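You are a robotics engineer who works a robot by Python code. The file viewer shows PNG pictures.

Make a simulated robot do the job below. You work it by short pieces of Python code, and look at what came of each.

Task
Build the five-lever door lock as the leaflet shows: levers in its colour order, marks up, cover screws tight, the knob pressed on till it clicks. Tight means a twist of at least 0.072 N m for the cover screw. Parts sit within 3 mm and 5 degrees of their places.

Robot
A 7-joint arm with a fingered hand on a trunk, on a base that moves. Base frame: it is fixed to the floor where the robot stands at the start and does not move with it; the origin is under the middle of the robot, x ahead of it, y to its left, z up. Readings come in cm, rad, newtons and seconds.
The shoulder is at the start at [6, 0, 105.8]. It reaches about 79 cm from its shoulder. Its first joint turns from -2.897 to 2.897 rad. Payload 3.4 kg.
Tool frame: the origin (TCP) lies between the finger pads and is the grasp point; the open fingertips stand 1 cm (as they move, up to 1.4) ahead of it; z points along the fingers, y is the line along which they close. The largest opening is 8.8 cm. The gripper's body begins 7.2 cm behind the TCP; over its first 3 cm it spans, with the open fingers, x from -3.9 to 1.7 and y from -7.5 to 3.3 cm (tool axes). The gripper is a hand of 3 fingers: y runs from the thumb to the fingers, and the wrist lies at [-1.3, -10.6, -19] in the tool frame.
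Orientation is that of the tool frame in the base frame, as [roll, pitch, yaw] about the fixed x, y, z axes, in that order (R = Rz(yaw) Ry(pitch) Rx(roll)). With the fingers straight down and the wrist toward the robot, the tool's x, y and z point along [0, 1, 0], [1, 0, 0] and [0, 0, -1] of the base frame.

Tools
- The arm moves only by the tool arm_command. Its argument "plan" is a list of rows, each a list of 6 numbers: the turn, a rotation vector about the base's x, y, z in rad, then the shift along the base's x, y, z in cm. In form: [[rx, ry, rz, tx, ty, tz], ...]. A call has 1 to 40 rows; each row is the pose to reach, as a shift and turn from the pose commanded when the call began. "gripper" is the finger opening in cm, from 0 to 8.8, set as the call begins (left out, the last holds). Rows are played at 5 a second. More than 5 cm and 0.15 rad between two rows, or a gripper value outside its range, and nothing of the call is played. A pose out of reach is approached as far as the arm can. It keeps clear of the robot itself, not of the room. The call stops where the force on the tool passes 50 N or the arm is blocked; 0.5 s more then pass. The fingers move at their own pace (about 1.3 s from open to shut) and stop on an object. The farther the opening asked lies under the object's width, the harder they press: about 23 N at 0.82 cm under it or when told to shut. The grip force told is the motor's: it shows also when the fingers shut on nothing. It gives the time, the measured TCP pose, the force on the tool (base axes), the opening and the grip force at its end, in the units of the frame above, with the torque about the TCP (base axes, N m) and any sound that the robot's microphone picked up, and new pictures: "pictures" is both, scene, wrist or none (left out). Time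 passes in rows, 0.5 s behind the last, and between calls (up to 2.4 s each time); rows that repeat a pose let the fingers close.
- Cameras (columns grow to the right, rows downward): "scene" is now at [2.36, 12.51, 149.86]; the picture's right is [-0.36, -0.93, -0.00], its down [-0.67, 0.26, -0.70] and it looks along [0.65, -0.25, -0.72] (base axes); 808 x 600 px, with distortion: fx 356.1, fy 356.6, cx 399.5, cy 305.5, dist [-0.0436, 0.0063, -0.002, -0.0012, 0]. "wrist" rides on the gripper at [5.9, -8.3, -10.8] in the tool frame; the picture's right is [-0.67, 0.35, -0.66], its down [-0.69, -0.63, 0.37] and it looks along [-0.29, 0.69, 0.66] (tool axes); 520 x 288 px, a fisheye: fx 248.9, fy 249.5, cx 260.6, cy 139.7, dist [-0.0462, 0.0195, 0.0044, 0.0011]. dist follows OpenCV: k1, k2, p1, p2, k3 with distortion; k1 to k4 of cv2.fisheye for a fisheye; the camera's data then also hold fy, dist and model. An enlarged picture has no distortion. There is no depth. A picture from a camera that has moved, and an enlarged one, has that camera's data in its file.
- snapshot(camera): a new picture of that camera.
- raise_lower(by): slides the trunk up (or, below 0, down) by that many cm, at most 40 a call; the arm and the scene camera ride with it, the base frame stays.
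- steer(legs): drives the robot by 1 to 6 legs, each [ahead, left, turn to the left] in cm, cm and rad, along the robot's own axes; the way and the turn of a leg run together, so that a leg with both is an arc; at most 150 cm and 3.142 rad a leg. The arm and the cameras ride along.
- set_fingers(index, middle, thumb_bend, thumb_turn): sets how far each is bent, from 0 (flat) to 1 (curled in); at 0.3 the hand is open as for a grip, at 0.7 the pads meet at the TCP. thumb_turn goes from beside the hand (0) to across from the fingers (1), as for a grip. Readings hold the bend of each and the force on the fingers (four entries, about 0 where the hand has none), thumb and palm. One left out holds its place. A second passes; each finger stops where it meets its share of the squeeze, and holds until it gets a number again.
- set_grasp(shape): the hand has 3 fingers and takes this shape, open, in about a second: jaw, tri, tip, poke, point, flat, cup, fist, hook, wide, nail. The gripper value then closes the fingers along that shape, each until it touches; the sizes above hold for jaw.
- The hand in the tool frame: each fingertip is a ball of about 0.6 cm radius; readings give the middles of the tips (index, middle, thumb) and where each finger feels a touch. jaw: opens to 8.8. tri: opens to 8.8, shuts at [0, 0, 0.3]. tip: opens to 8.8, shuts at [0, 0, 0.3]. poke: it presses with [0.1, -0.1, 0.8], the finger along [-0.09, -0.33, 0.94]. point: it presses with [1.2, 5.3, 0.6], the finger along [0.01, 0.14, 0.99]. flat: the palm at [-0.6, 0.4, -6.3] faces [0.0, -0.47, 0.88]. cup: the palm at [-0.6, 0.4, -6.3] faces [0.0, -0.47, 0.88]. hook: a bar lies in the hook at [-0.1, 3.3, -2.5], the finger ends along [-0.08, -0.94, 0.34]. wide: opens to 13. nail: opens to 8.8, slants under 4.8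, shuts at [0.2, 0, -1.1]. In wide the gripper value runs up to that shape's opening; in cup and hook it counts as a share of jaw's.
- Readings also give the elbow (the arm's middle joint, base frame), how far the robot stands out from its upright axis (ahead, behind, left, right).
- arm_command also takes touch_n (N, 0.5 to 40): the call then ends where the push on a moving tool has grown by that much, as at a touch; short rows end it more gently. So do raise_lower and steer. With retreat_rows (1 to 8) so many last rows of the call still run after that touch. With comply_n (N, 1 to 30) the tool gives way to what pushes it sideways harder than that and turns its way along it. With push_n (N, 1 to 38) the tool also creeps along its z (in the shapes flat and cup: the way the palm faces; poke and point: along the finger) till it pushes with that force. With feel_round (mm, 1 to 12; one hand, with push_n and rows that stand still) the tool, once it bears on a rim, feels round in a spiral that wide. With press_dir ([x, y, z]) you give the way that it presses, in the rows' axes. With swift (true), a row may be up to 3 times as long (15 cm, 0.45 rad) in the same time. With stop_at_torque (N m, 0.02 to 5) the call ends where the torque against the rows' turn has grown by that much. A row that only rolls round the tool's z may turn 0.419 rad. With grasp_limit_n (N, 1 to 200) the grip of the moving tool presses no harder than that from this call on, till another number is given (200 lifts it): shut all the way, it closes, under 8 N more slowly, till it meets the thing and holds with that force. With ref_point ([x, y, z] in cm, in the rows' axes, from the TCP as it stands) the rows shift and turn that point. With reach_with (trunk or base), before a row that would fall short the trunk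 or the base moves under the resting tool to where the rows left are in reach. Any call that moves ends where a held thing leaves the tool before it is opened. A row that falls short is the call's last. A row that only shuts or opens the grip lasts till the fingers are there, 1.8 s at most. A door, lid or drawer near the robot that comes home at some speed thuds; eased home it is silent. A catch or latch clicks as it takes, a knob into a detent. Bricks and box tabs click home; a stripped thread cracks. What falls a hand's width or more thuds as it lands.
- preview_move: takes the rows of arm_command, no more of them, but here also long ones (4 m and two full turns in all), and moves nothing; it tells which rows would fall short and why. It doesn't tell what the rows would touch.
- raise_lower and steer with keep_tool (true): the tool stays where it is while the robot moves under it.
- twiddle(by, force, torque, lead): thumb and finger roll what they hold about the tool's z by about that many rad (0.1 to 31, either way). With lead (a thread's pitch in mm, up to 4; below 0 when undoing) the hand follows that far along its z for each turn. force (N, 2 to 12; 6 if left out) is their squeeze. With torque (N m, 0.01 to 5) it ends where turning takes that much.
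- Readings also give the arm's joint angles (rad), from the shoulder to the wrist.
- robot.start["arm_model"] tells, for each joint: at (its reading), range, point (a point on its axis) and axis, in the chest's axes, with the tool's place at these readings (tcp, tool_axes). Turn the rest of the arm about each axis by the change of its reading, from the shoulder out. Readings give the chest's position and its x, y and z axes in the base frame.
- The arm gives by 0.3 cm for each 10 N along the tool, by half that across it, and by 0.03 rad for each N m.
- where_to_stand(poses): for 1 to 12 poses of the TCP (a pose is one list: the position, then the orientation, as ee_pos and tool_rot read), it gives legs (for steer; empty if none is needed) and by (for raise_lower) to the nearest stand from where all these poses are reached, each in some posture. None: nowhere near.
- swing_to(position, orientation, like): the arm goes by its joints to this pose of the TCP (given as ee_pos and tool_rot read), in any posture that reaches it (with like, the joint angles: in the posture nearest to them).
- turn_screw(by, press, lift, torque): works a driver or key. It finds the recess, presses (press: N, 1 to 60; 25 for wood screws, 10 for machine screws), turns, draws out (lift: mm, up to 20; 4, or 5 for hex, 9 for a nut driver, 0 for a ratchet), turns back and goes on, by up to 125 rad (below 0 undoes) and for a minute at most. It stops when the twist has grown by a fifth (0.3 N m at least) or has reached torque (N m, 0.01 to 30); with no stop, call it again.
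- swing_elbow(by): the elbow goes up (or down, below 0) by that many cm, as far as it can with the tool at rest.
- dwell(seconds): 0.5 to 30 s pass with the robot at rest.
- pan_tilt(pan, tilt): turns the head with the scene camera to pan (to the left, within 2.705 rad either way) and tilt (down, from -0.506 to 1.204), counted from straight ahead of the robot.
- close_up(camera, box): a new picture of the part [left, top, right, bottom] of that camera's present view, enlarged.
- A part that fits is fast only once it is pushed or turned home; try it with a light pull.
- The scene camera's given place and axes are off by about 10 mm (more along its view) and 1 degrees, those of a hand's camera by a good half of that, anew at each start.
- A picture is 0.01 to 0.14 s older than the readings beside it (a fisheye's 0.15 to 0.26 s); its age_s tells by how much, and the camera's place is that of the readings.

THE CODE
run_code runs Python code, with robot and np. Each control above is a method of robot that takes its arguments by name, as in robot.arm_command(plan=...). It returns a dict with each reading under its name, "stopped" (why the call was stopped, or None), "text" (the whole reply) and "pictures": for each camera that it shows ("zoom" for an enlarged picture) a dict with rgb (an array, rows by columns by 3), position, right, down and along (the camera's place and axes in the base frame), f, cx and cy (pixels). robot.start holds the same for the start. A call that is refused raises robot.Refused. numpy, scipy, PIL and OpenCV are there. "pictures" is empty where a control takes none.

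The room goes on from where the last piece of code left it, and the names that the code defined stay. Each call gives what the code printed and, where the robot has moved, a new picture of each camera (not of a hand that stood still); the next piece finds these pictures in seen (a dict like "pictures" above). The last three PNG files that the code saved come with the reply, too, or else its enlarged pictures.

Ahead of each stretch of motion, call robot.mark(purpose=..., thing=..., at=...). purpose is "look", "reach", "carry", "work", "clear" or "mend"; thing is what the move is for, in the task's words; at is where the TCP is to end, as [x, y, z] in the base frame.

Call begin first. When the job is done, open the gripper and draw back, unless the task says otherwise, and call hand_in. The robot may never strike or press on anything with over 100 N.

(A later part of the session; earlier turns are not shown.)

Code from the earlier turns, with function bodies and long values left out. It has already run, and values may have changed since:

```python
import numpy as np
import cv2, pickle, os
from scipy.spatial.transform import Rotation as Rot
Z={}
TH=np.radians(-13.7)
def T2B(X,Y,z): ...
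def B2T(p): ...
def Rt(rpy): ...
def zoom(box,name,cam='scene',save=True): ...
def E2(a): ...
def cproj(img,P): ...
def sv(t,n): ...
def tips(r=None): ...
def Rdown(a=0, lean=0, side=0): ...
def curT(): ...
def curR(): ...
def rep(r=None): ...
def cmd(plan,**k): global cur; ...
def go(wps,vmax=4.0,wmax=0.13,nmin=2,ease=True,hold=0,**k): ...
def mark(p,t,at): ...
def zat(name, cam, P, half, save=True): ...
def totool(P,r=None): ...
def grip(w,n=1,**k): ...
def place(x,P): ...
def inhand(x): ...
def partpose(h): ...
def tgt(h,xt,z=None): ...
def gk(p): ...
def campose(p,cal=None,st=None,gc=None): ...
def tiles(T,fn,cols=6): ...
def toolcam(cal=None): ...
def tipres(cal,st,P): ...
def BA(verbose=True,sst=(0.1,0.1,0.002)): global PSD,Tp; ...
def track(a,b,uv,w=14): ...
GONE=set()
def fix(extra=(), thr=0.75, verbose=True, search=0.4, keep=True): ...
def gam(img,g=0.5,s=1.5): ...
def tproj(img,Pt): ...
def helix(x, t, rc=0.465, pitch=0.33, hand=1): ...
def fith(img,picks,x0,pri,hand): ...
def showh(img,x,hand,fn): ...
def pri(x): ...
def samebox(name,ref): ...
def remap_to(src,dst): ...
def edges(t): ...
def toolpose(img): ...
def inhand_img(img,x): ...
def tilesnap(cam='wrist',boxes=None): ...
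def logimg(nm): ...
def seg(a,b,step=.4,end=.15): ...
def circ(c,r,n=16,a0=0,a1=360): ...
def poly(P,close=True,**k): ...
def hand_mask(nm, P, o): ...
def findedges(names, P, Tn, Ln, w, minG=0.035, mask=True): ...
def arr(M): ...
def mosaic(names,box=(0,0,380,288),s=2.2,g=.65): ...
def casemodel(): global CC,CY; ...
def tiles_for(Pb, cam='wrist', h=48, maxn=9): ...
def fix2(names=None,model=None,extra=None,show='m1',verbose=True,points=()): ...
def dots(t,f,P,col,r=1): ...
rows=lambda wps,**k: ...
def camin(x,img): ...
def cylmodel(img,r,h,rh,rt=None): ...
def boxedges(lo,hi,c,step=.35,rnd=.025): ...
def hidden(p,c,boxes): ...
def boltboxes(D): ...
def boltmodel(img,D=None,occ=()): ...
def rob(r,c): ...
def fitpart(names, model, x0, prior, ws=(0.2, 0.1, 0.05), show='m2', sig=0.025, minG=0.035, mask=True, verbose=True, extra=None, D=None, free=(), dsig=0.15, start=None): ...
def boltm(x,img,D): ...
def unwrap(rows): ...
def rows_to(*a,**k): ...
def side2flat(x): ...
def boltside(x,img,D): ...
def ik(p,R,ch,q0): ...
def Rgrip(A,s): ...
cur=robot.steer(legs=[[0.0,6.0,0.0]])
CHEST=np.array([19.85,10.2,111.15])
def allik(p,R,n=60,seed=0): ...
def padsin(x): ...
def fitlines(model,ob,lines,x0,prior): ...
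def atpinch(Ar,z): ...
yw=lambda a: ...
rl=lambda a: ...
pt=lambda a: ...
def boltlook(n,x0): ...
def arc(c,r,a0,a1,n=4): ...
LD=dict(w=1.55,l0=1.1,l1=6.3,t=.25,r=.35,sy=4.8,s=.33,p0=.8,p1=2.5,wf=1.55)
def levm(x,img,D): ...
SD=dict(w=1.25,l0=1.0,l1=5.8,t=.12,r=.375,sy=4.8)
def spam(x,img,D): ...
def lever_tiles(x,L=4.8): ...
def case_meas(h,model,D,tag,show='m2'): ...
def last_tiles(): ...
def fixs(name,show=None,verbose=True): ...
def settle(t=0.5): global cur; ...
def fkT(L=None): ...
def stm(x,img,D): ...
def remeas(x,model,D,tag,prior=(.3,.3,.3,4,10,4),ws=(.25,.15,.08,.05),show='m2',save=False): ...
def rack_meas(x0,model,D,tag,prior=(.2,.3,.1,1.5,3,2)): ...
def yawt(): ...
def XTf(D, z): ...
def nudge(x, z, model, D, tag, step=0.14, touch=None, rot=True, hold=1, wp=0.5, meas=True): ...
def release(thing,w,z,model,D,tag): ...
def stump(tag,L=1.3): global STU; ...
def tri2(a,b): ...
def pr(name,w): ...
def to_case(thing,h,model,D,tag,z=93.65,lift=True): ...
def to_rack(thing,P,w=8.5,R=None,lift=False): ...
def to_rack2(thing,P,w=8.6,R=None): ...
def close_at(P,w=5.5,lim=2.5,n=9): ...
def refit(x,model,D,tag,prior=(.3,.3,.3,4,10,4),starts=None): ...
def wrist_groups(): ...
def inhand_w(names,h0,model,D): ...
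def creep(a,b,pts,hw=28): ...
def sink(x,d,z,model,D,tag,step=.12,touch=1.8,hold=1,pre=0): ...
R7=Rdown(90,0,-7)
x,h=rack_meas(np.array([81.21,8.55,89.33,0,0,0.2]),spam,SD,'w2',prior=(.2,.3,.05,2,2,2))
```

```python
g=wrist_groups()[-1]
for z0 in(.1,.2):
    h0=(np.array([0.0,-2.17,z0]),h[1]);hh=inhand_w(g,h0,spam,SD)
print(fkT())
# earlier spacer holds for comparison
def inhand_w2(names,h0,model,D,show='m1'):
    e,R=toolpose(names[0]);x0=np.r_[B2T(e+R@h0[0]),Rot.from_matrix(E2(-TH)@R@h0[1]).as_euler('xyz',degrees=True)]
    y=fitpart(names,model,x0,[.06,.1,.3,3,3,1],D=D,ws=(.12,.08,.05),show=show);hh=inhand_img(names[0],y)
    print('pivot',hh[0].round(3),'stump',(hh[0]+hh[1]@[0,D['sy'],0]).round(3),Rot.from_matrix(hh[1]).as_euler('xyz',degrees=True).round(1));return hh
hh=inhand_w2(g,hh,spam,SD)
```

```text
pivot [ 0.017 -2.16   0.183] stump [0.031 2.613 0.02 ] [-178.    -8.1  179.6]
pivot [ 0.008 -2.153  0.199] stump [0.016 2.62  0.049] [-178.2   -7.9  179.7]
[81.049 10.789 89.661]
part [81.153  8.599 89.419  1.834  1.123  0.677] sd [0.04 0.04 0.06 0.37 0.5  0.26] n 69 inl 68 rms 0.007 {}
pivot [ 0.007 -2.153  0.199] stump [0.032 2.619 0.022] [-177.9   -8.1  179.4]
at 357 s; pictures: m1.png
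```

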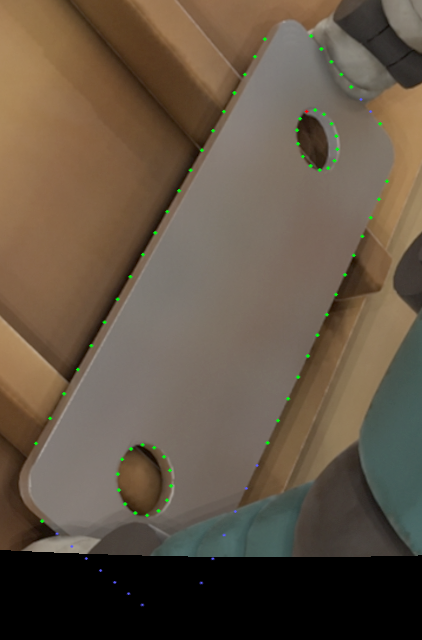

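```python
mark('mend','spacer',(81.18,10.85,89.48))
Rl=Rdown(90.1,1.3,-7)
c=curT();print(c)
rv=Rot.from_matrix(Rl@curR().T).as_rotvec();d=T2B(0.03,0.08,-0.05);row=[float(v) for v in np.r_[rv,d]]
cmd([row]*2,gripper=7.5)
fix();print(fkT(),[B2T(t).round(2) for t in tips()])
x0=np.array([81.17,8.6,89.32,0,0,0.5]);zat('w3_s','scene',(81.2,11,89.5),27,save=False)
g=lever_tiles(x0);hh=inhand_w2(g,inhand(x0),spam,SD);print('ends z',(hh[0]+hh[1]@[0,-1.02,0])[2],(hh[0]+hh[1]@[0,5.785,0])[2])
```

```text
[81.132 10.753 89.609]
t 358.5 T [80.982 10.859 89.5  ] yaw 89.80 tilt [7.03 1.33] F [ 0.6  0.9 -0.1] w 7.46 g 0.1 stop None
   q [-2.55, -1.438, -1.981, 0.822, -0.499, 1.218, -1.649] elbow [ 49.1  -1.8 113.2] chest z 111.04 tips [[-0.01, 4.45, 0.32], [-0.67, -0.36, -4.26], [-0.04, -4.32, 0.18]] ff [0.0, 0.0, 0.1, 0.0, 0.0, 0.0]
    joints allow a turn about the tool's z of: [1.222, -0.175]
fix [('Kp', 0.2)] T [81.168 10.784 89.574] read [80.982 10.859 89.5  ] yaw 89.85 sd [0.04 0.05 0.06]
[81.069 10.867 89.548] [array([81.22, 15.24, 89.36]), array([81.31, 10.33, 93.88]), array([81.23,  6.47, 89.31])]
part [81.184  8.579 89.402  0.115  0.459  0.498] sd [0.04 0.04 0.06 0.32 0.47 0.24] n 72 inl 72 rms 0.007 {}
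pivot [ 0.    -2.208  0.124] stump [0.052 2.566 0.214] [178.9  -7.5 179.5]
ends z 0.10492463209878485 0.2335167437838922
at 358 s; pictures: scene, wrist, m1.png
```

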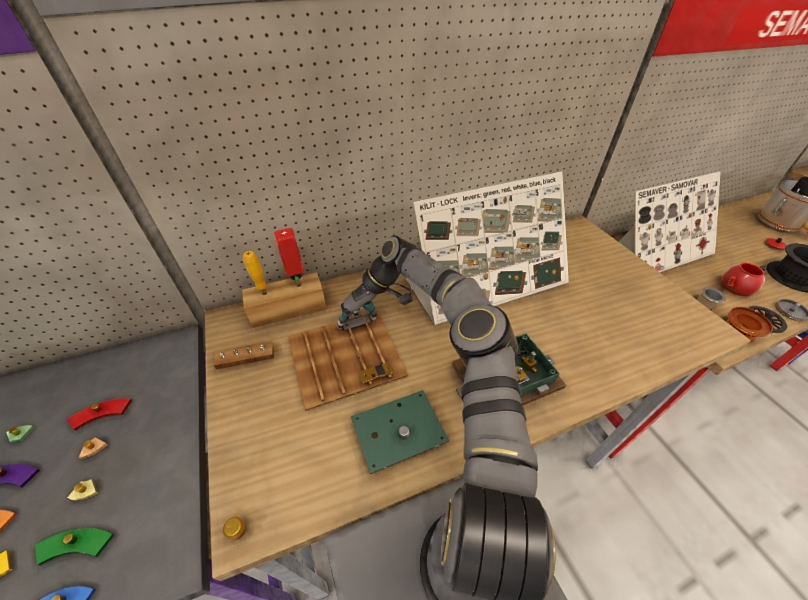

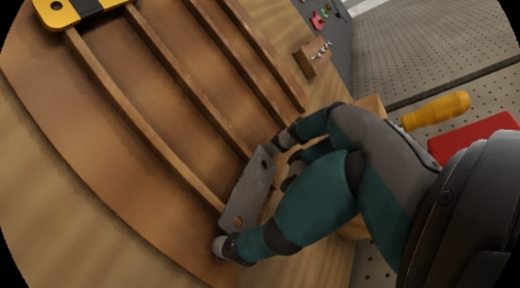

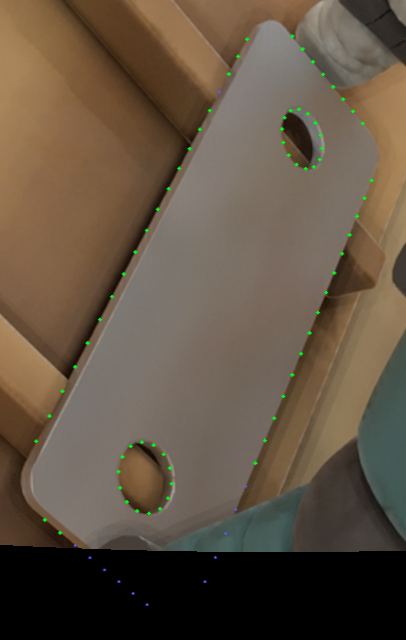

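```python
grip(5.5,n=7,grasp_limit_n=2.4)
fix(verbose=False);g=lever_tiles(partpose(hh));hh=inhand_w2(g,hh,spam,SD);print('ends z',(hh[0]+hh[1]@[0,-1.02,0])[2],(hh[0]+hh[1]@[0,5.785,0])[2])
```

```text
t 360.4 T [80.973 10.856 89.53 ] yaw 89.92 tilt [6.97 1.23] F [ 0.  -0.5  0.3] w 6.46 g 2.6 stop None
   q [-2.55, -1.436, -1.983, 0.822, -0.499, 1.218, -1.649] elbow [ 49.2  -1.9 113. ] chest z 111.04 tips [[0.03, 3.82, 0.27], [-0.67, -0.36, -4.26], [0.1, -3.81, 0.28]] ff [2.9, 0.0, 0.1, 0.0, 4.0, 0.1]
    mean force: [0.25, -0.14, 0.53] | touch: [[0.0, 3.42, 0.1], -, [0.09, -3.64, 0.3]] | joints allow a turn about the tool's z of: [1.222, -0.175]
part [81.214  8.465 89.489  0.5    1.6    1.335] sd [0.04 0.04 0.06 0.36 0.47 0.28] n 66 inl 66 rms 0.006 {}
pivot [-0.036 -2.319  0.072] stump [0.075 2.454 0.115] [179.5  -8.6 178.7]
ends z 0.06293944605233294 0.12371406958718964
at 360 s; pictures: scene, wrist, m1.png
```

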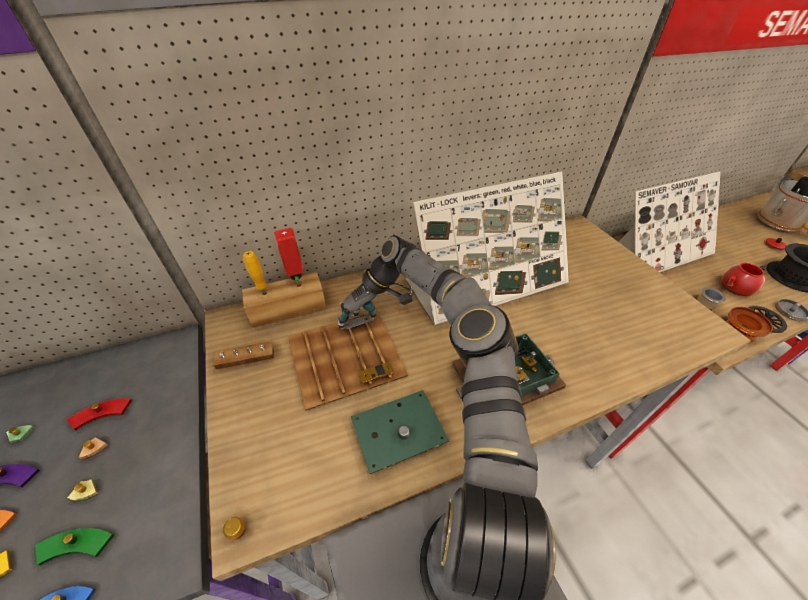

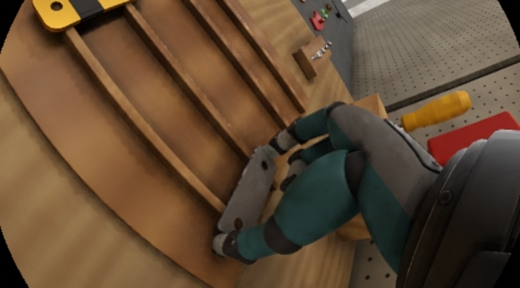

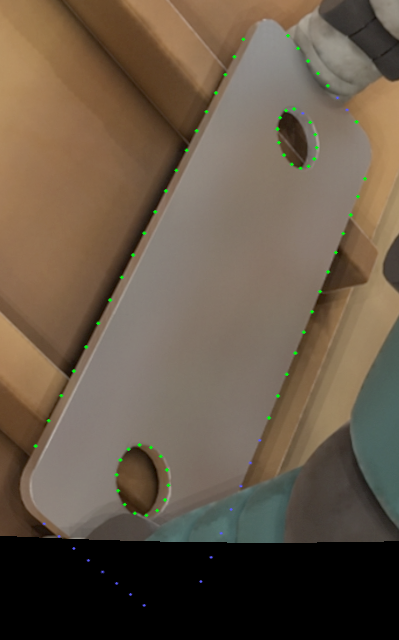

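```python
mark('carry','spacer',tgt(hh,XTf(SD,92.6))[0])
go([(curT()+[0,0,1.3],None)],vmax=0.9,hold=2)
fix(verbose=False);g=lever_tiles(partpose(hh));hh=inhand_w2(g,hh,spam,SD);print('ends z',(hh[0]+hh[1]@[0,-1.02,0])[2],(hh[0]+hh[1]@[0,5.785,0])[2],fkT(),curT())
```

```text
t 361.3 T [81.092 10.875 90.82 ] yaw 89.86 tilt [7.03 1.33] F [1.  0.  1.5] w 6.46 g 2.2 stop None
   q [-2.546, -1.415, -1.972, 0.827, -0.496, 1.234, -1.634] elbow [ 49.1  -2.1 114. ] chest z 111.04 tips [[0.03, 3.82, 0.27], [-0.67, -0.36, -4.26], [0.1, -3.81, 0.28]] ff [3.0, 0.0, 0.1, 0.0, 3.0, 0.1]
    mean force: [0.12, -0.34, -0.19] | touch: [[-0.04, 3.45, 0.14], -, [-0.06, -3.34, -0.04]] | joints allow a turn about the tool's z of: [1.222, -0.175]
part [81.281  8.437 90.637  0.731  1.94   1.194] sd [0.04 0.04 0.06 0.35 0.47 0.27] n 69 inl 69 rms 0.008 {}
pivot [-0.01  -2.308  0.086] stump [0.085 2.466 0.113] [179.7  -9.  178.9]
ends z 0.08037502306302269 0.11831944072039624 [81.078 10.837 90.836] [81.257 10.743 90.769]
at 361 s; pictures: scene, wrist, m1.png
```

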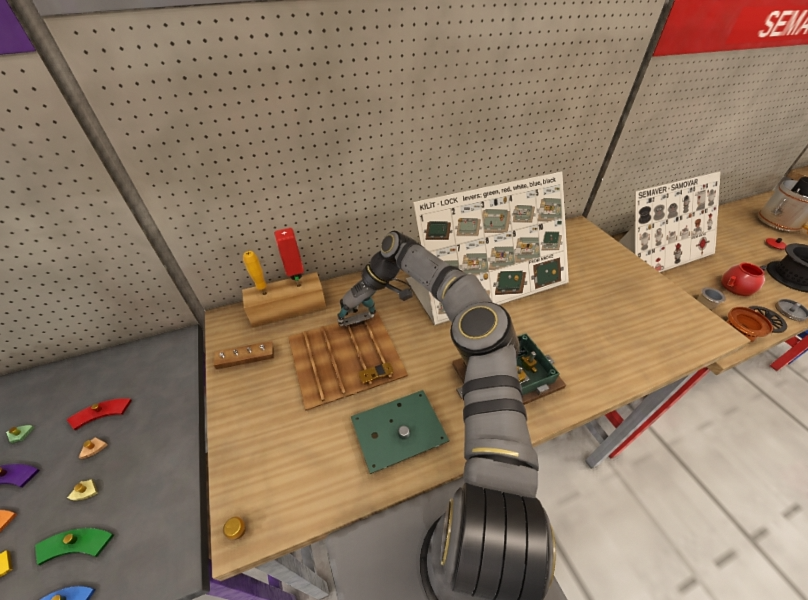

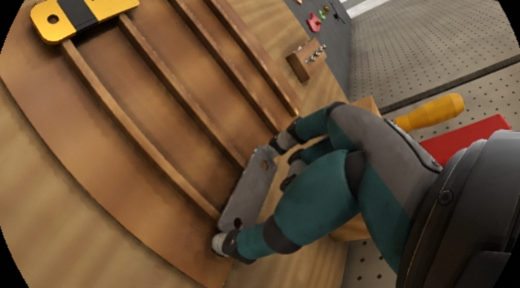

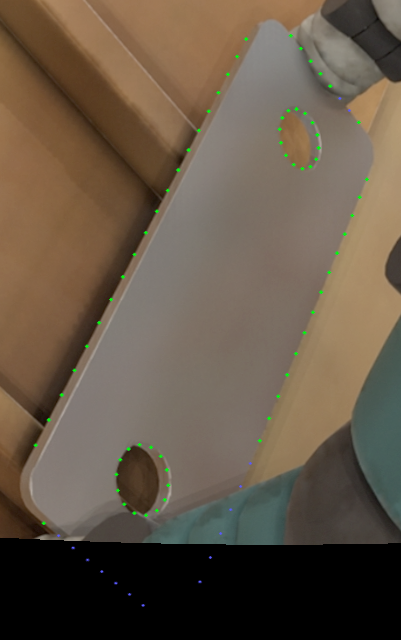

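```python
cur['ee_pos']=list(T2B(81.17,10.81,90.78))
x=to_case('spacer',hh,spam,SD,'w4',lift=False,z=93.7)
```

```text
t 366.0 T [ 52.155 -14.15   93.85 ] yaw 89.63 tilt [9.13 0.61] F [0.  0.3 0.1] w 6.39 g 2.5 stop None
   q [-1.297, -1.14, -1.857, 1.709, -0.471, 1.363, -2.075] elbow [ 22.8 -13.7 121.1] chest z 111.09 tips [[0.03, 3.82, 0.27], [-0.67, -0.36, -4.26], [-0.04, -3.75, 0.3]] ff [2.7, 0.0, 0.1, 0.0, 2.7, 0.0]
    mean force: [0.05, -0.02, -0.15] | touch: [[-0.04, 3.26, 0.06], -, [0.0, -3.45, -0.39]] | joints allow a turn about the tool's z of: [2.269, -1.571]
fix2 n 90 inl 90 rms 0.012 T [ 52.246 -14.17   93.868] read [ 52.155 -14.15   93.85 ] yaw 89.62 g [ 0.02  0.   -0.03] [-0.04  0.15  0.04]
fixs n 196 inl 191 rms 0.009 g [ 0.    0.03 -0.03] [ 0.06 -0.01  0.  ]
part [ 52.128 -16.495  93.993  -1.685  -7.712   0.918] sd [0.01 0.01 0.01 0.19 0.5  0.16] n 101 inl 87 rms 0.019 {}
stump hole [ 52.071 -11.722  93.854] err piv [-0.279  0.024] err stump [-0.284 -0.072] fk [ 52.292 -14.118  93.967]
at 366 s; pictures: scene, wrist, m2.png
```

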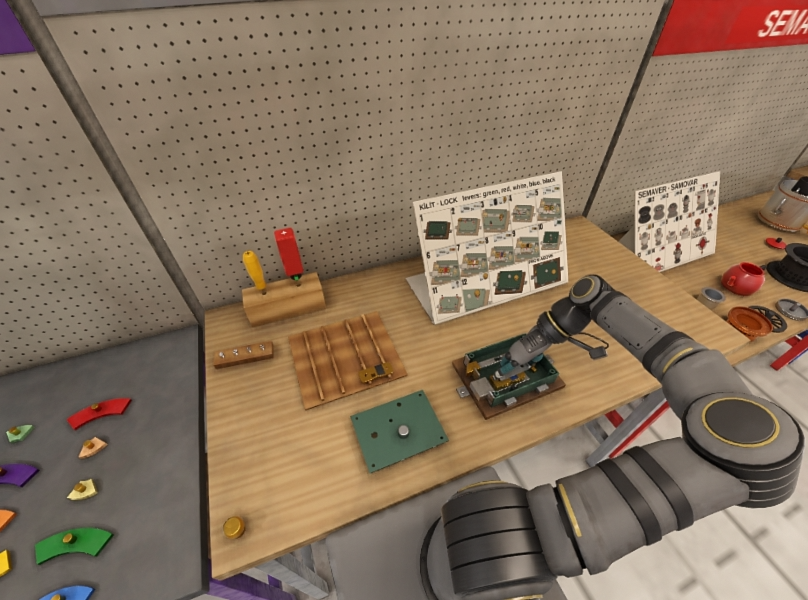

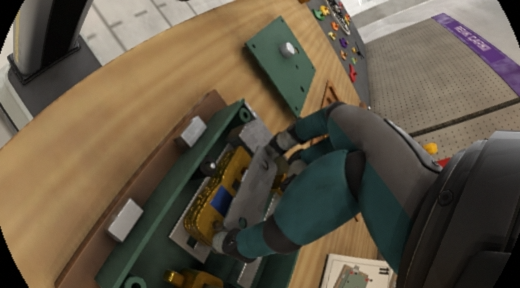

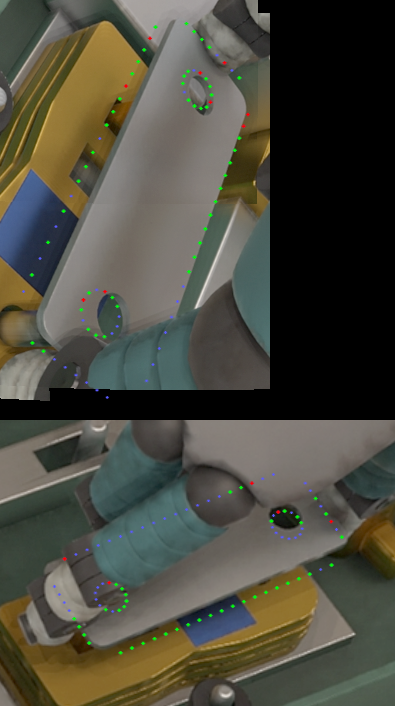

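```python
st=np.array([52.26,-16.5,94.12,-3.5,2,0.5])
x=refit(st,spam,SD,'w4',starts=[(0,0,0,0,0,0),(0,0,.1,-1,0,0),(.08,0,0,0,3,0),(-.08,0,.05,0,0,0),(0,0,.1,0,4,0),(.05,0,-.05,1,-2,0),(0.1,0,.1,0,6,0)])
```

```text
[(114, 0.016, [52.24, -16.48, 94.15, -3.91, 1.09, 0.25]), (113, 0.016, [52.24, -16.48, 94.15, -3.91, 1.08, 0.25]), (113, 0.016, [52.24, -16.48, 94.15, -3.9, 1.02, 0.29]), (118, 0.018, [52.24, -16.49, 94.17, -3.82, 3.83, -0.23])]
part [ 52.239 -16.484  94.151  -3.879   1.107   0.265] sd [0.01 0.01 0.01 0.15 0.32 0.15] n 120 inl 113 rms 0.016 {}
stump hole [ 52.21  -11.72   93.828] err piv [-0.168  0.035] err stump [-0.145 -0.07 ]
at 366 s; pictures: m2.png
```

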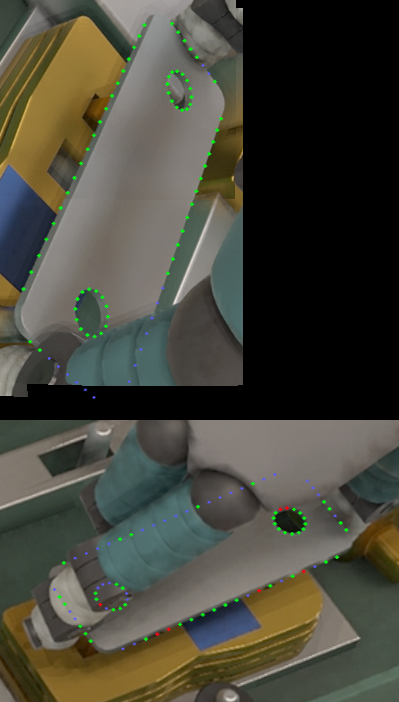

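```python
x=sink(x,(0.15,0.015),93.58,spam,SD,'w5',step=.2,hold=2)
```

```text
t 367.5 T [ 52.436 -14.164  93.32 ] yaw 89.63 tilt [9.13 0.61] F [-0.2 -0.1  0. ] w 6.39 g 2.2 stop None
   q [-1.309, -1.15, -1.868, 1.703, -0.478, 1.353, -2.075] elbow [ 22.5 -14.  121.1] chest z 111.09 tips [[0.03, 3.82, 0.27], [-0.67, -0.36, -4.26], [-0.04, -3.75, 0.3]] ff [2.8, 0.0, 0.0, 0.2, 2.7, 0.0]
    mean force: [0.36, -0.13, -0.29] | touch: [[-0.03, 3.38, 0.08], -, [0.01, -3.49, -0.47]] | joints allow a turn about the tool's z of: [6.283, -1.571]
asked [ 0.15   0.015 -0.571] fk [ 0.246 -0.008 -0.532]
fix2 n 89 inl 89 rms 0.013 T [ 52.473 -14.058  93.37 ] read [ 52.436 -14.164  93.32 ] yaw 89.57 g [ 0.02 -0.06 -0.05] [-0.08  0.09  0.05]
fixs n 193 inl 189 rms 0.008 g [ 0.    0.03 -0.02] [ 0.06 -0.   -0.  ]
part [ 52.427 -16.393  93.692  -4.13    1.462  -0.008] sd [0.01 0.01 0.01 0.15 0.31 0.15] n 124 inl 116 rms 0.015 {}
stump hole [ 52.419 -11.631  93.348] err piv [0.02  0.126] err stump [0.064 0.019] fk [ 52.538 -14.127  93.436]
at 368 s; pictures: scene, wrist, m2.png
```

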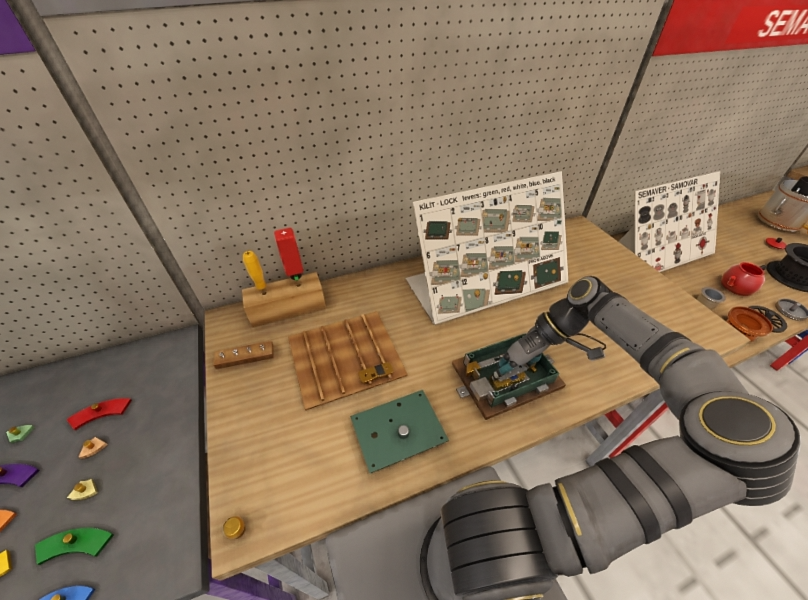

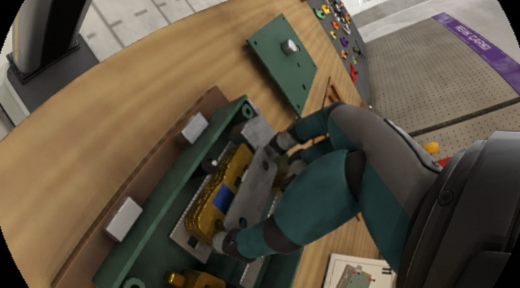

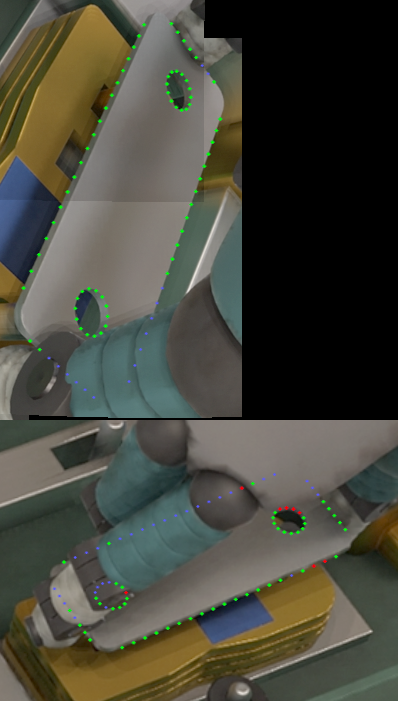

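```python
x=sink(x,(-0.02,-0.06),93.1,spam,SD,'w6',step=.11,touch=1.5,hold=2,pre=1)
```

```text
t 369.7 T [ 52.49  -14.172  92.66 ] yaw 89.63 tilt [9.13 0.61] F [ 0.1 -0.1  0.4] w 6.39 g 2.2 stop None
   q [-1.314, -1.161, -1.878, 1.702, -0.487, 1.344, -2.079] elbow [ 22.6 -14.2 120.2] chest z 111.09 tips [[0.03, 3.82, 0.27], [-0.67, -0.36, -4.26], [-0.04, -3.75, 0.3]] ff [2.8, 0.1, 0.0, 0.1, 2.7, 0.0]
    mean force: [-0.24, -0.28, 0.14] | touch: [[0.06, 3.37, 0.16], -, [-0.03, -3.45, -0.41]] | joints allow a turn about the tool's z of: [6.283, -1.571]
asked [-0.02  -0.06  -0.592] fk [ 0.038 -0.008 -0.587]
fix2 n 91 inl 91 rms 0.012 T [ 52.542 -14.149  92.781] read [ 52.49  -14.172  92.66 ] yaw 89.52 g [ 0.01  0.03 -0.  ] [-0.04 -0.08 -0.11]
fixs n 194 inl 193 rms 0.008 g [-0.    0.03 -0.02] [ 0.06 -0.   -0.01]
part [ 52.473 -16.477  93.091  -4.056   0.526  -0.151] sd [0.01 0.01 0.01 0.15 0.32 0.15] n 123 inl 116 rms 0.015 {}
stump hole [ 52.483 -11.714  92.753] err piv [0.066 0.042] err stump [ 0.128 -0.064] fk [ 52.576 -14.134  92.849]
at 370 s; pictures: scene, wrist, m2.png
```

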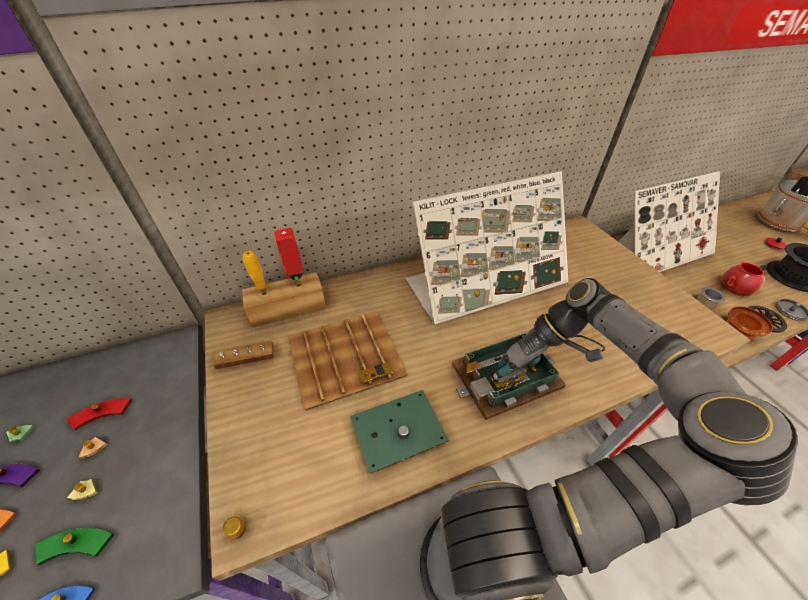

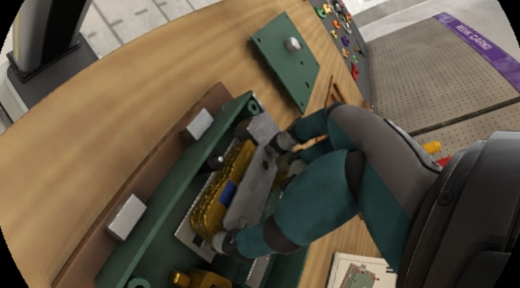

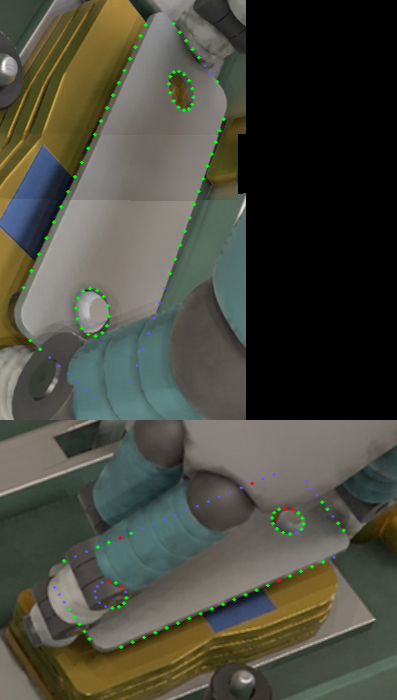

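```python
db=T2B(-0.095,0.03,0);dy=np.radians(0.75)
plan=[[0,0,float(dy),float(db[0]),float(db[1]),float(z)] for z in(0,0,-.05,-.13,-.21,-.29,-.35,-.35)]
f0=fkT();cmd(plan,touch_n=2.2)
if cur['stopped']: settle()
df=fkT()-f0;print(df)
x=remeas(x+np.r_[df,0,0,.75],spam,SD,'w7')
zoom([225,135,305,215],'w7_w','wrist')
```

```text
t 371.0 T [ 52.348 -14.011  92.75 ] yaw 90.09 tilt [9.24 0.79] F [0.1 0.5 1.6] w 6.01 g 2.0 stop stopped in row 4: the force on the tool changed by as much as was asked; the commanded pose now lies on the row's line, as far along as the tool got
   q [-1.312, -1.161, -1.876, 1.705, -0.489, 1.347, -2.084] elbow [ 22.6 -14.2 120.2] chest z 111.09 tips [[0.05, 3.59, 0.42], [-0.75, -0.28, -4.34], [0.01, -3.46, 0.31]] ff [0.2, 0.0, 0.1, 0.0, 0.7, 0.0]
    touch: [-, -, [0.09, -2.66, 0.13]] | joints allow a turn about the tool's z of: [6.283, -1.571] | stopped in row 4: the force on the tool changed by as much as was asked; the commanded pose now lies on the row's line, as far along as the tool got
t 371.6 T [ 52.348 -14.011  92.75 ] yaw 90.09 tilt [9.24 0.79] F [-0.9  0.1  2.3] w 5.96 g 2.4 stop None
   q [-1.312, -1.161, -1.878, 1.703, -0.489, 1.347, -2.084] elbow [ 22.6 -14.2 120.2] chest z 111.09 tips [[0.0, 3.51, 0.43], [-0.75, -0.28, -4.34], [0.05, -3.34, 0.2]] ff [0.4, 0.0, 0.0, 0.0, 0.9, 0.0]
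    mean force: [0.14, -0.15, 0.95] | touch: [[0.19, 3.77, 1.01], -, [0.06, -2.86, 0.33]]
[-0.116 -0.029 -0.021]
fix2 n 94 inl 94 rms 0.012 T [ 52.452 -14.107  92.772] read [ 52.348 -14.011  92.75 ] yaw 90.05 g [ 0.09 -0.    0.01] [-0.11  0.11 -0.01]
fixs n 197 inl 195 rms 0.007 g [ 0.    0.03 -0.02] [ 0.06 -0.   -0.  ]
part [ 52.415 -16.439  93.186  -4.872  -3.354  -0.256] sd [0.01 0.01 0.01 0.2  0.47 0.18] n 88 inl 77 rms 0.021 {}
stump hole [ 52.46  -11.681  92.781] err piv [0.008 0.08 ] err stump [ 0.105 -0.031] fk [ 52.46  -14.163  92.827]
at 372 s; pictures: scene, wrist, m2.png, w7_w.png
```

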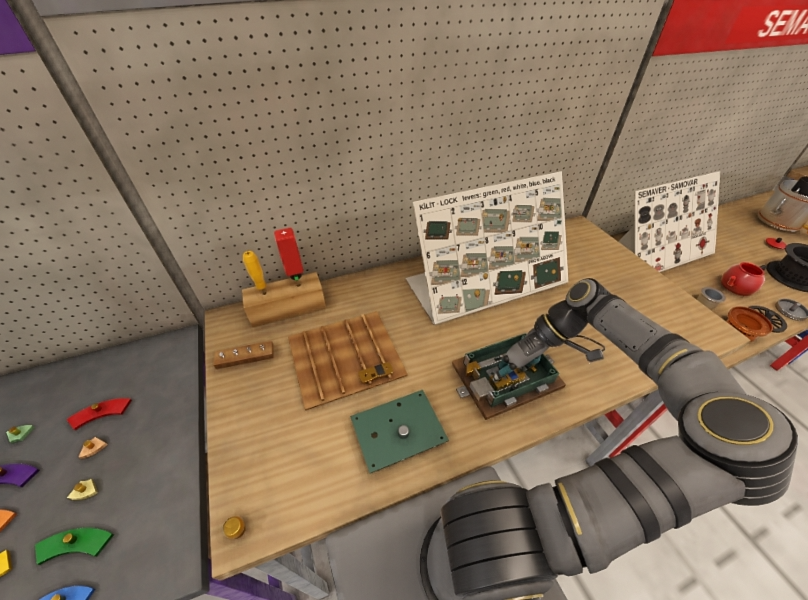

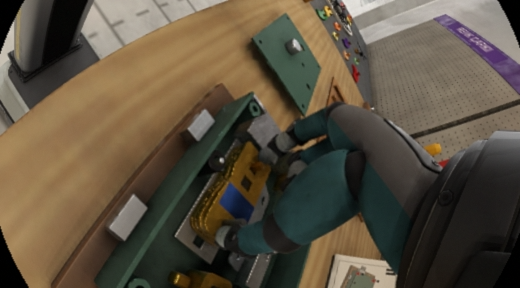

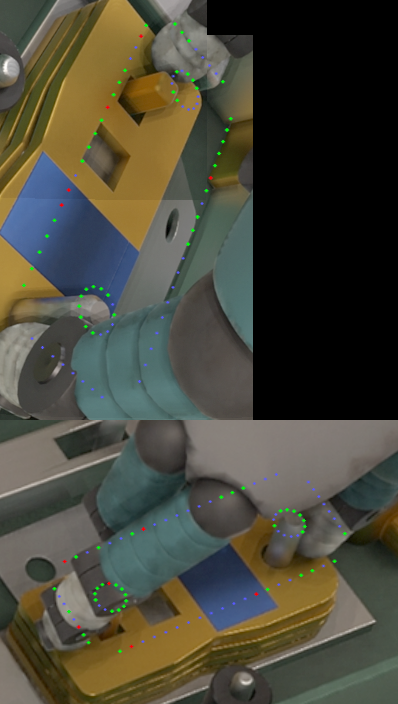

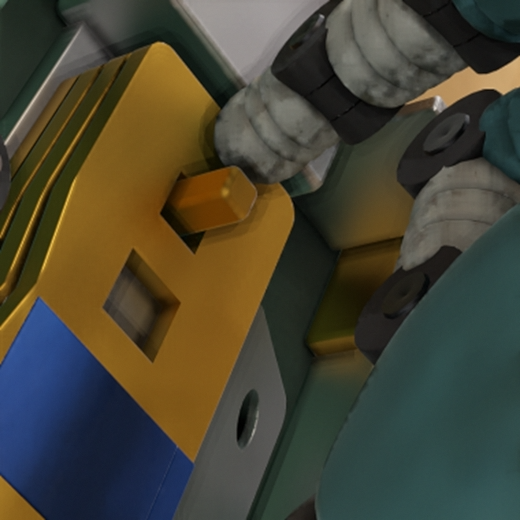

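```python
c=curT();mark('mend','spacer',c+[-0.5,0,4])
go([(c+[0,0,1.5],None),(c+[-0.5,0.5,4.0],Rdown(90,0,0))],vmax=1.5,hold=2,gripper=7.0)
fix2(show=None)
zoom([450,325,570,420],'x1_c');fixs('x1_c')
zoom([150,120,318,288],'x1_w','wrist')
```

```text
t 373.2 T [ 51.833 -13.632  96.74 ] yaw 90.14 tilt [ 0.17 -0.09] F [ 0.7 -0.3  0.3] w 7.21 g 0.1 stop None
   q [-1.384, -1.065, -1.854, 1.644, -0.443, 1.497, -1.953] elbow [ 24.7 -13.2 122.9] chest z 111.09 tips [[0.12, 4.0, 0.41], [-0.69, -0.3, -3.99], [0.02, -4.15, 0.28]] ff [0.0, 0.0, 0.0, 0.1, 0.0, 0.0]
    mean force: [0.01, 0.14, 0.23] | joints allow a turn about the tool's z of: [2.094, -1.571]
fix2 n 99 inl 99 rms 0.012 T [ 51.955 -13.652  96.734] read [ 51.833 -13.632  96.74 ] yaw 90.11 g [-0.02  0.01  0.03] [-0.08  0.04 -0.1 ]
fixs n 177 inl 173 rms 0.007 g [ 0.    0.03 -0.03] [ 0.06 -0.01  0.  ]
at 373 s; pictures: scene, wrist, x1_c.png, x1_w.png
```

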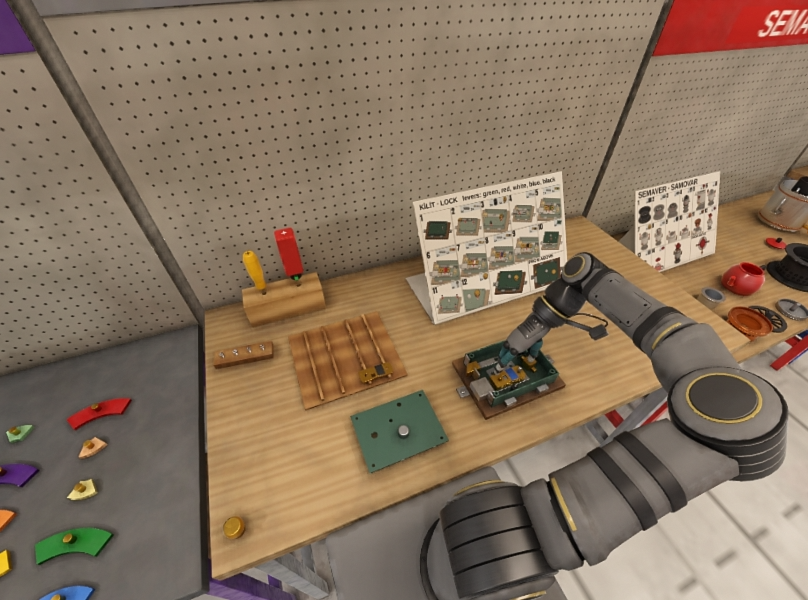

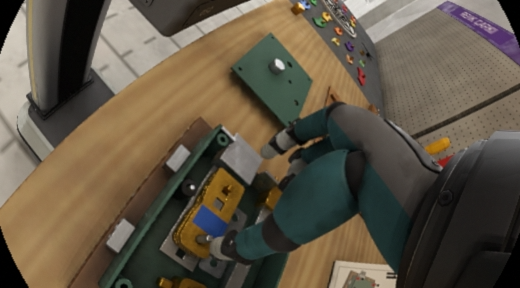

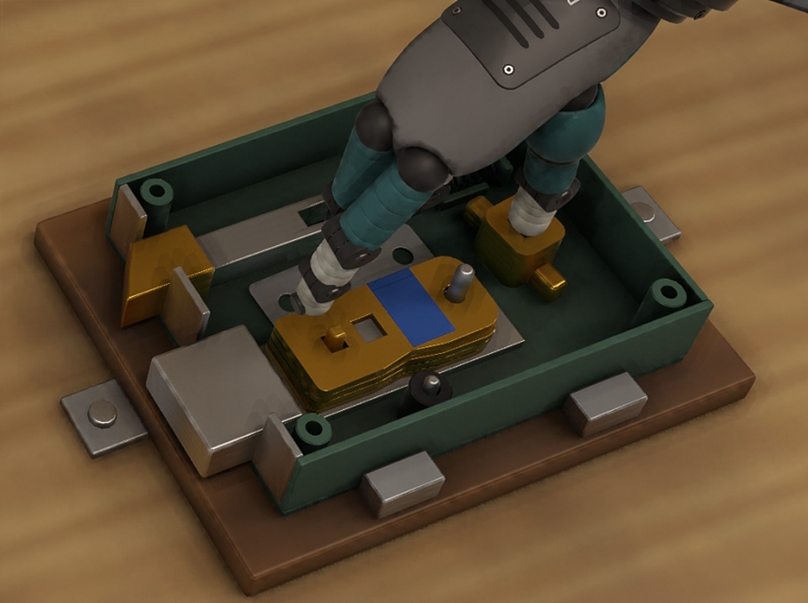

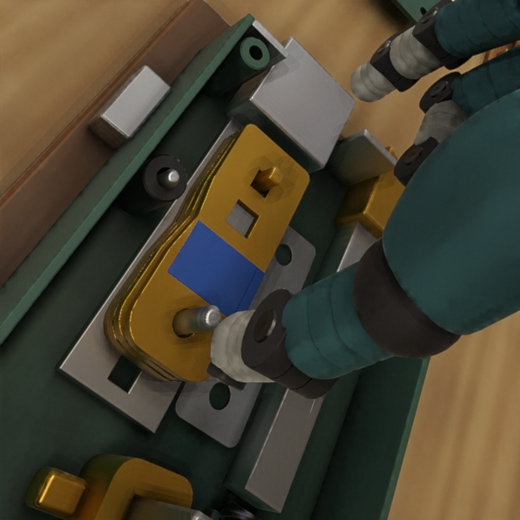

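```python
a=tri2(('x1_c',402,256),('x1_w',220,396));print('right hole',a)
b=tri2(('x1_c',291,303),('x1_w',283,254));print('left hole',b)
v=b[0]-a[0];x0=np.r_[a[0]-[0,0,.12],np.degrees(np.arcsin(v[2]/np.linalg.norm(v))),3,np.degrees(np.arctan2(-v[0],v[1]))]
zat('x1_w2','wrist',place(x0,np.array([0,2.4,0])),45,save=False)
def spam_back(x,img,D):
    return [m for m in spam(x,img,D) if m[0][0]>-0.6]
xs4=fitpart(['x1_w2','x1_c'],spam_back,x0,[.2,.2,.2,3,8,3],D=SD,ws=(.2,.1,.05),mask=True)
for p in[(a_,b_,0) for b_ in(-1.02,5.785) for a_ in(-1.225,0,1.225)]: print(p,place(xs4,np.array(p)).round(2))
zat('x1_s2','scene',(55.2,-15,90),24)
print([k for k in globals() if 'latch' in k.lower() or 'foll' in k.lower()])
```

```text
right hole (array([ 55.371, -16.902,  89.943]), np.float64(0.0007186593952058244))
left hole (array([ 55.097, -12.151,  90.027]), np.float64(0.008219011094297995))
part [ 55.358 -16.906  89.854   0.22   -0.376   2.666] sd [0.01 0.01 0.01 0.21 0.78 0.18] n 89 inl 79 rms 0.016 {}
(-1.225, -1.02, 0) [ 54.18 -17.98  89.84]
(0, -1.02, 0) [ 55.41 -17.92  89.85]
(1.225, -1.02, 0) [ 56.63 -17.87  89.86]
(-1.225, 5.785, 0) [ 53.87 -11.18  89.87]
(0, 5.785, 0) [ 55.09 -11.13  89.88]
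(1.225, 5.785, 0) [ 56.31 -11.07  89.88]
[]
at 373 s; pictures: m2.png, x1_s2.png
```

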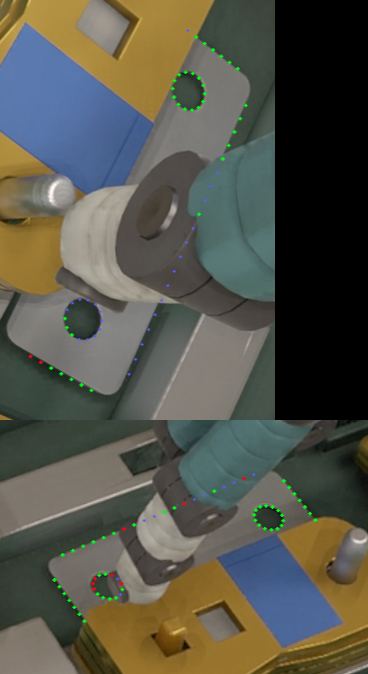

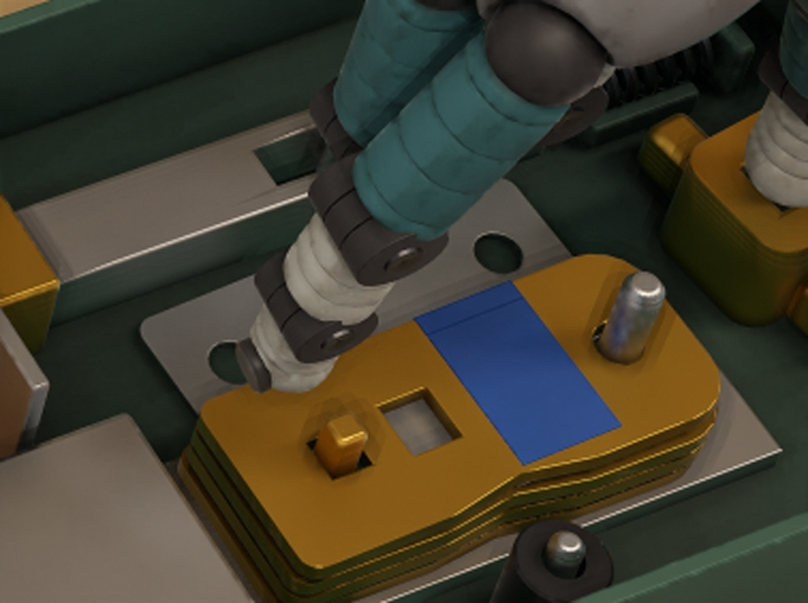

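```python
mark('mend','spacer',curT())
cur=robot.set_grasp(shape='nail');rep()
grip(3.6,n=3,grasp_limit_n=15)
zat('n1_s','scene',curT()+[0,0,1.0],26)
zoom([195,120,335,260],'n1_w','wrist')
print(cur['bend'])
```

```text
t 374.1 T [ 51.828 -13.612  96.73 ] yaw 90.14 tilt [0.17 0.02] F [-0.1 -0.2  0.2] w 7.75 g 0.1 stop None
   q [-1.382, -1.065, -1.854, 1.646, -0.443, 1.497, -1.953] elbow [ 24.7 -13.2 122.9] chest z 111.09 tips [[-0.02, 4.84, 0.19], [-0.69, -0.3, -3.99], [0.01, -5.04, 0.07]] ff [0.0, 0.0, 0.0, 0.0, 0.0, 0.0]
t 376.1 T [ 51.828 -13.612  96.73 ] yaw 90.14 tilt [0.17 0.02] F [-0.1 -0.7  0.1] w 3.73 g 0.0 stop None
   q [-1.382, -1.065, -1.854, 1.646, -0.443, 1.497, -1.953] elbow [ 24.7 -13.2 122.9] chest z 111.09 tips [[0.07, 2.37, -1.18], [-0.72, -0.29, -3.96], [0.17, -2.44, -1.22]] ff [0.0, 0.0, 0.0, 0.0, 0.0, 0.0]
    mean force: [0.03, 0.23, -0.07] | joints allow a turn about the tool's z of: [2.094, -1.571]
[0.62, 0.93, 0.42, 1.0]
at 376 s; pictures: scene, wrist, n1_s.png, n1_w.png
```

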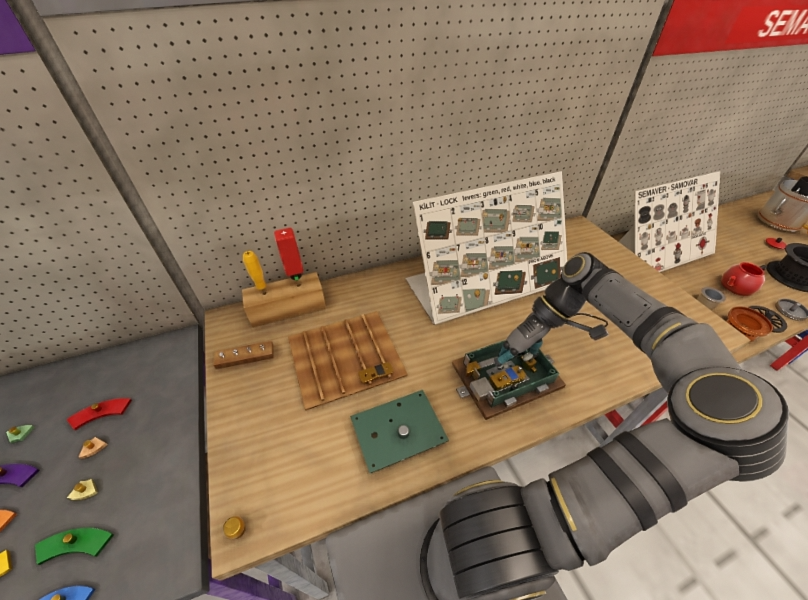

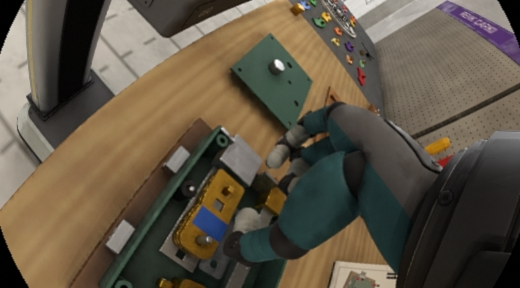

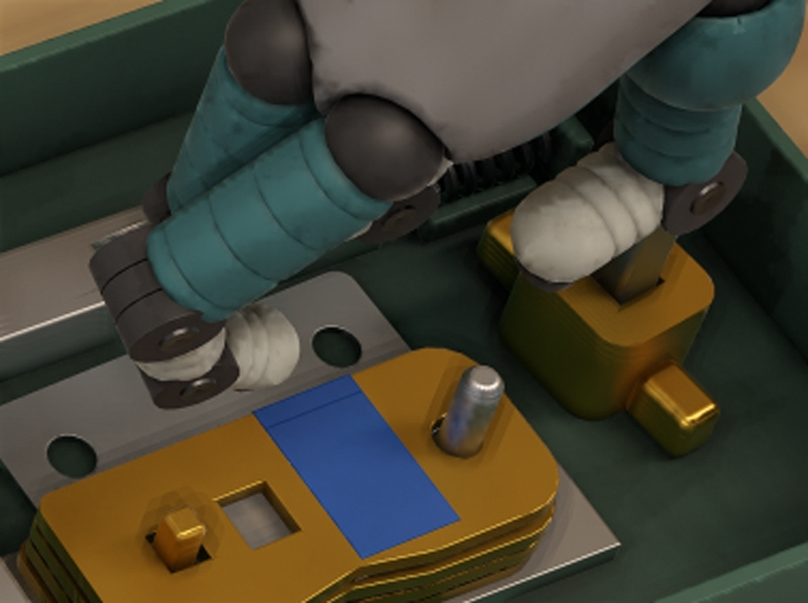

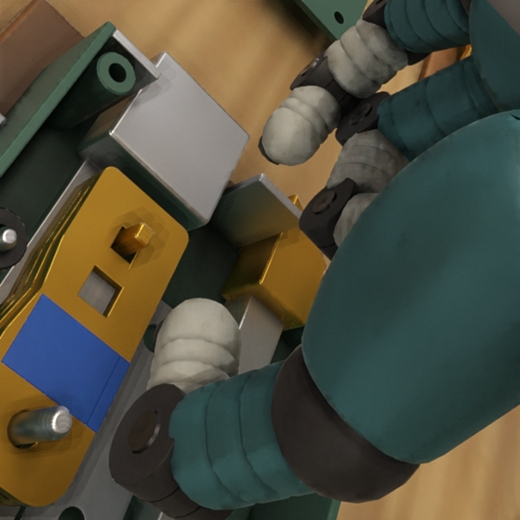

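```python
fix2(show=None);zoom([450,325,570,420],'n1_c',save=False);fixs('n1_c')
for nm_,a,b in[('thumb IP disc',(706,195),(143,428)),('index DIP disc',(197,388),(312,68))]:
    p,e=tri2(('n1_s',*a),('n1_w',*b));print(nm_,totool(T2B(*p)).round(2),round(e,3))
T_=tips()
zat('n1_wi','wrist',B2T(T_[0]),16,save=False);zat('n1_st','scene',B2T(T_[2]),10,save=False);zat('n1_si','scene',B2T(T_[0]),10,save=False)
ims=[]
for n,k in(('n1_wi',0),('n1_st',2),('n1_si',0)):
    im=Z[n]['rgb'].copy();o,_=campose(Z[n]);d=T_[k]-o;d/=np.linalg.norm(d);e1=np.cross(d,[0,0,1.]);e1/=np.linalg.norm(e1);e2=np.cross(d,e1)
    for a in np.linspace(0,2*np.pi,40):
        u=cproj(n,T_[k]+.6*(np.cos(a)*e1+np.sin(a)*e2))[0];cv2.circle(im,(int(u[0]),int(u[1])),2,(0,255,0),-1)
    for dz in(.6,.7,.8):
        u=cproj(n,T_[k]-[0,0,dz])[0];cv2.circle(im,(int(u[0]),int(u[1])),3,(255,0,0),-1)
    ims.append(cv2.resize(im,(int(im.shape[1]*460/im.shape[0]),460)))
sv(np.hstack(ims),'m1')
```

```text
fix2 n 107 inl 107 rms 0.011 T [ 51.914 -13.595  96.783] read [ 51.828 -13.612  96.73 ] yaw 90.09 g [ 0.01 -0.03  0.01] [-0.11  0.09 -0.05]
fixs n 177 inl 176 rms 0.007 g [ 0.01  0.03 -0.01] [ 0.05 -0.01  0.01]
thumb IP disc [ 0.7  -4.22 -1.77] 0.098
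index DIP disc [ 0.63  3.78 -1.59] 0.031
at 376 s; pictures: m1.png
```

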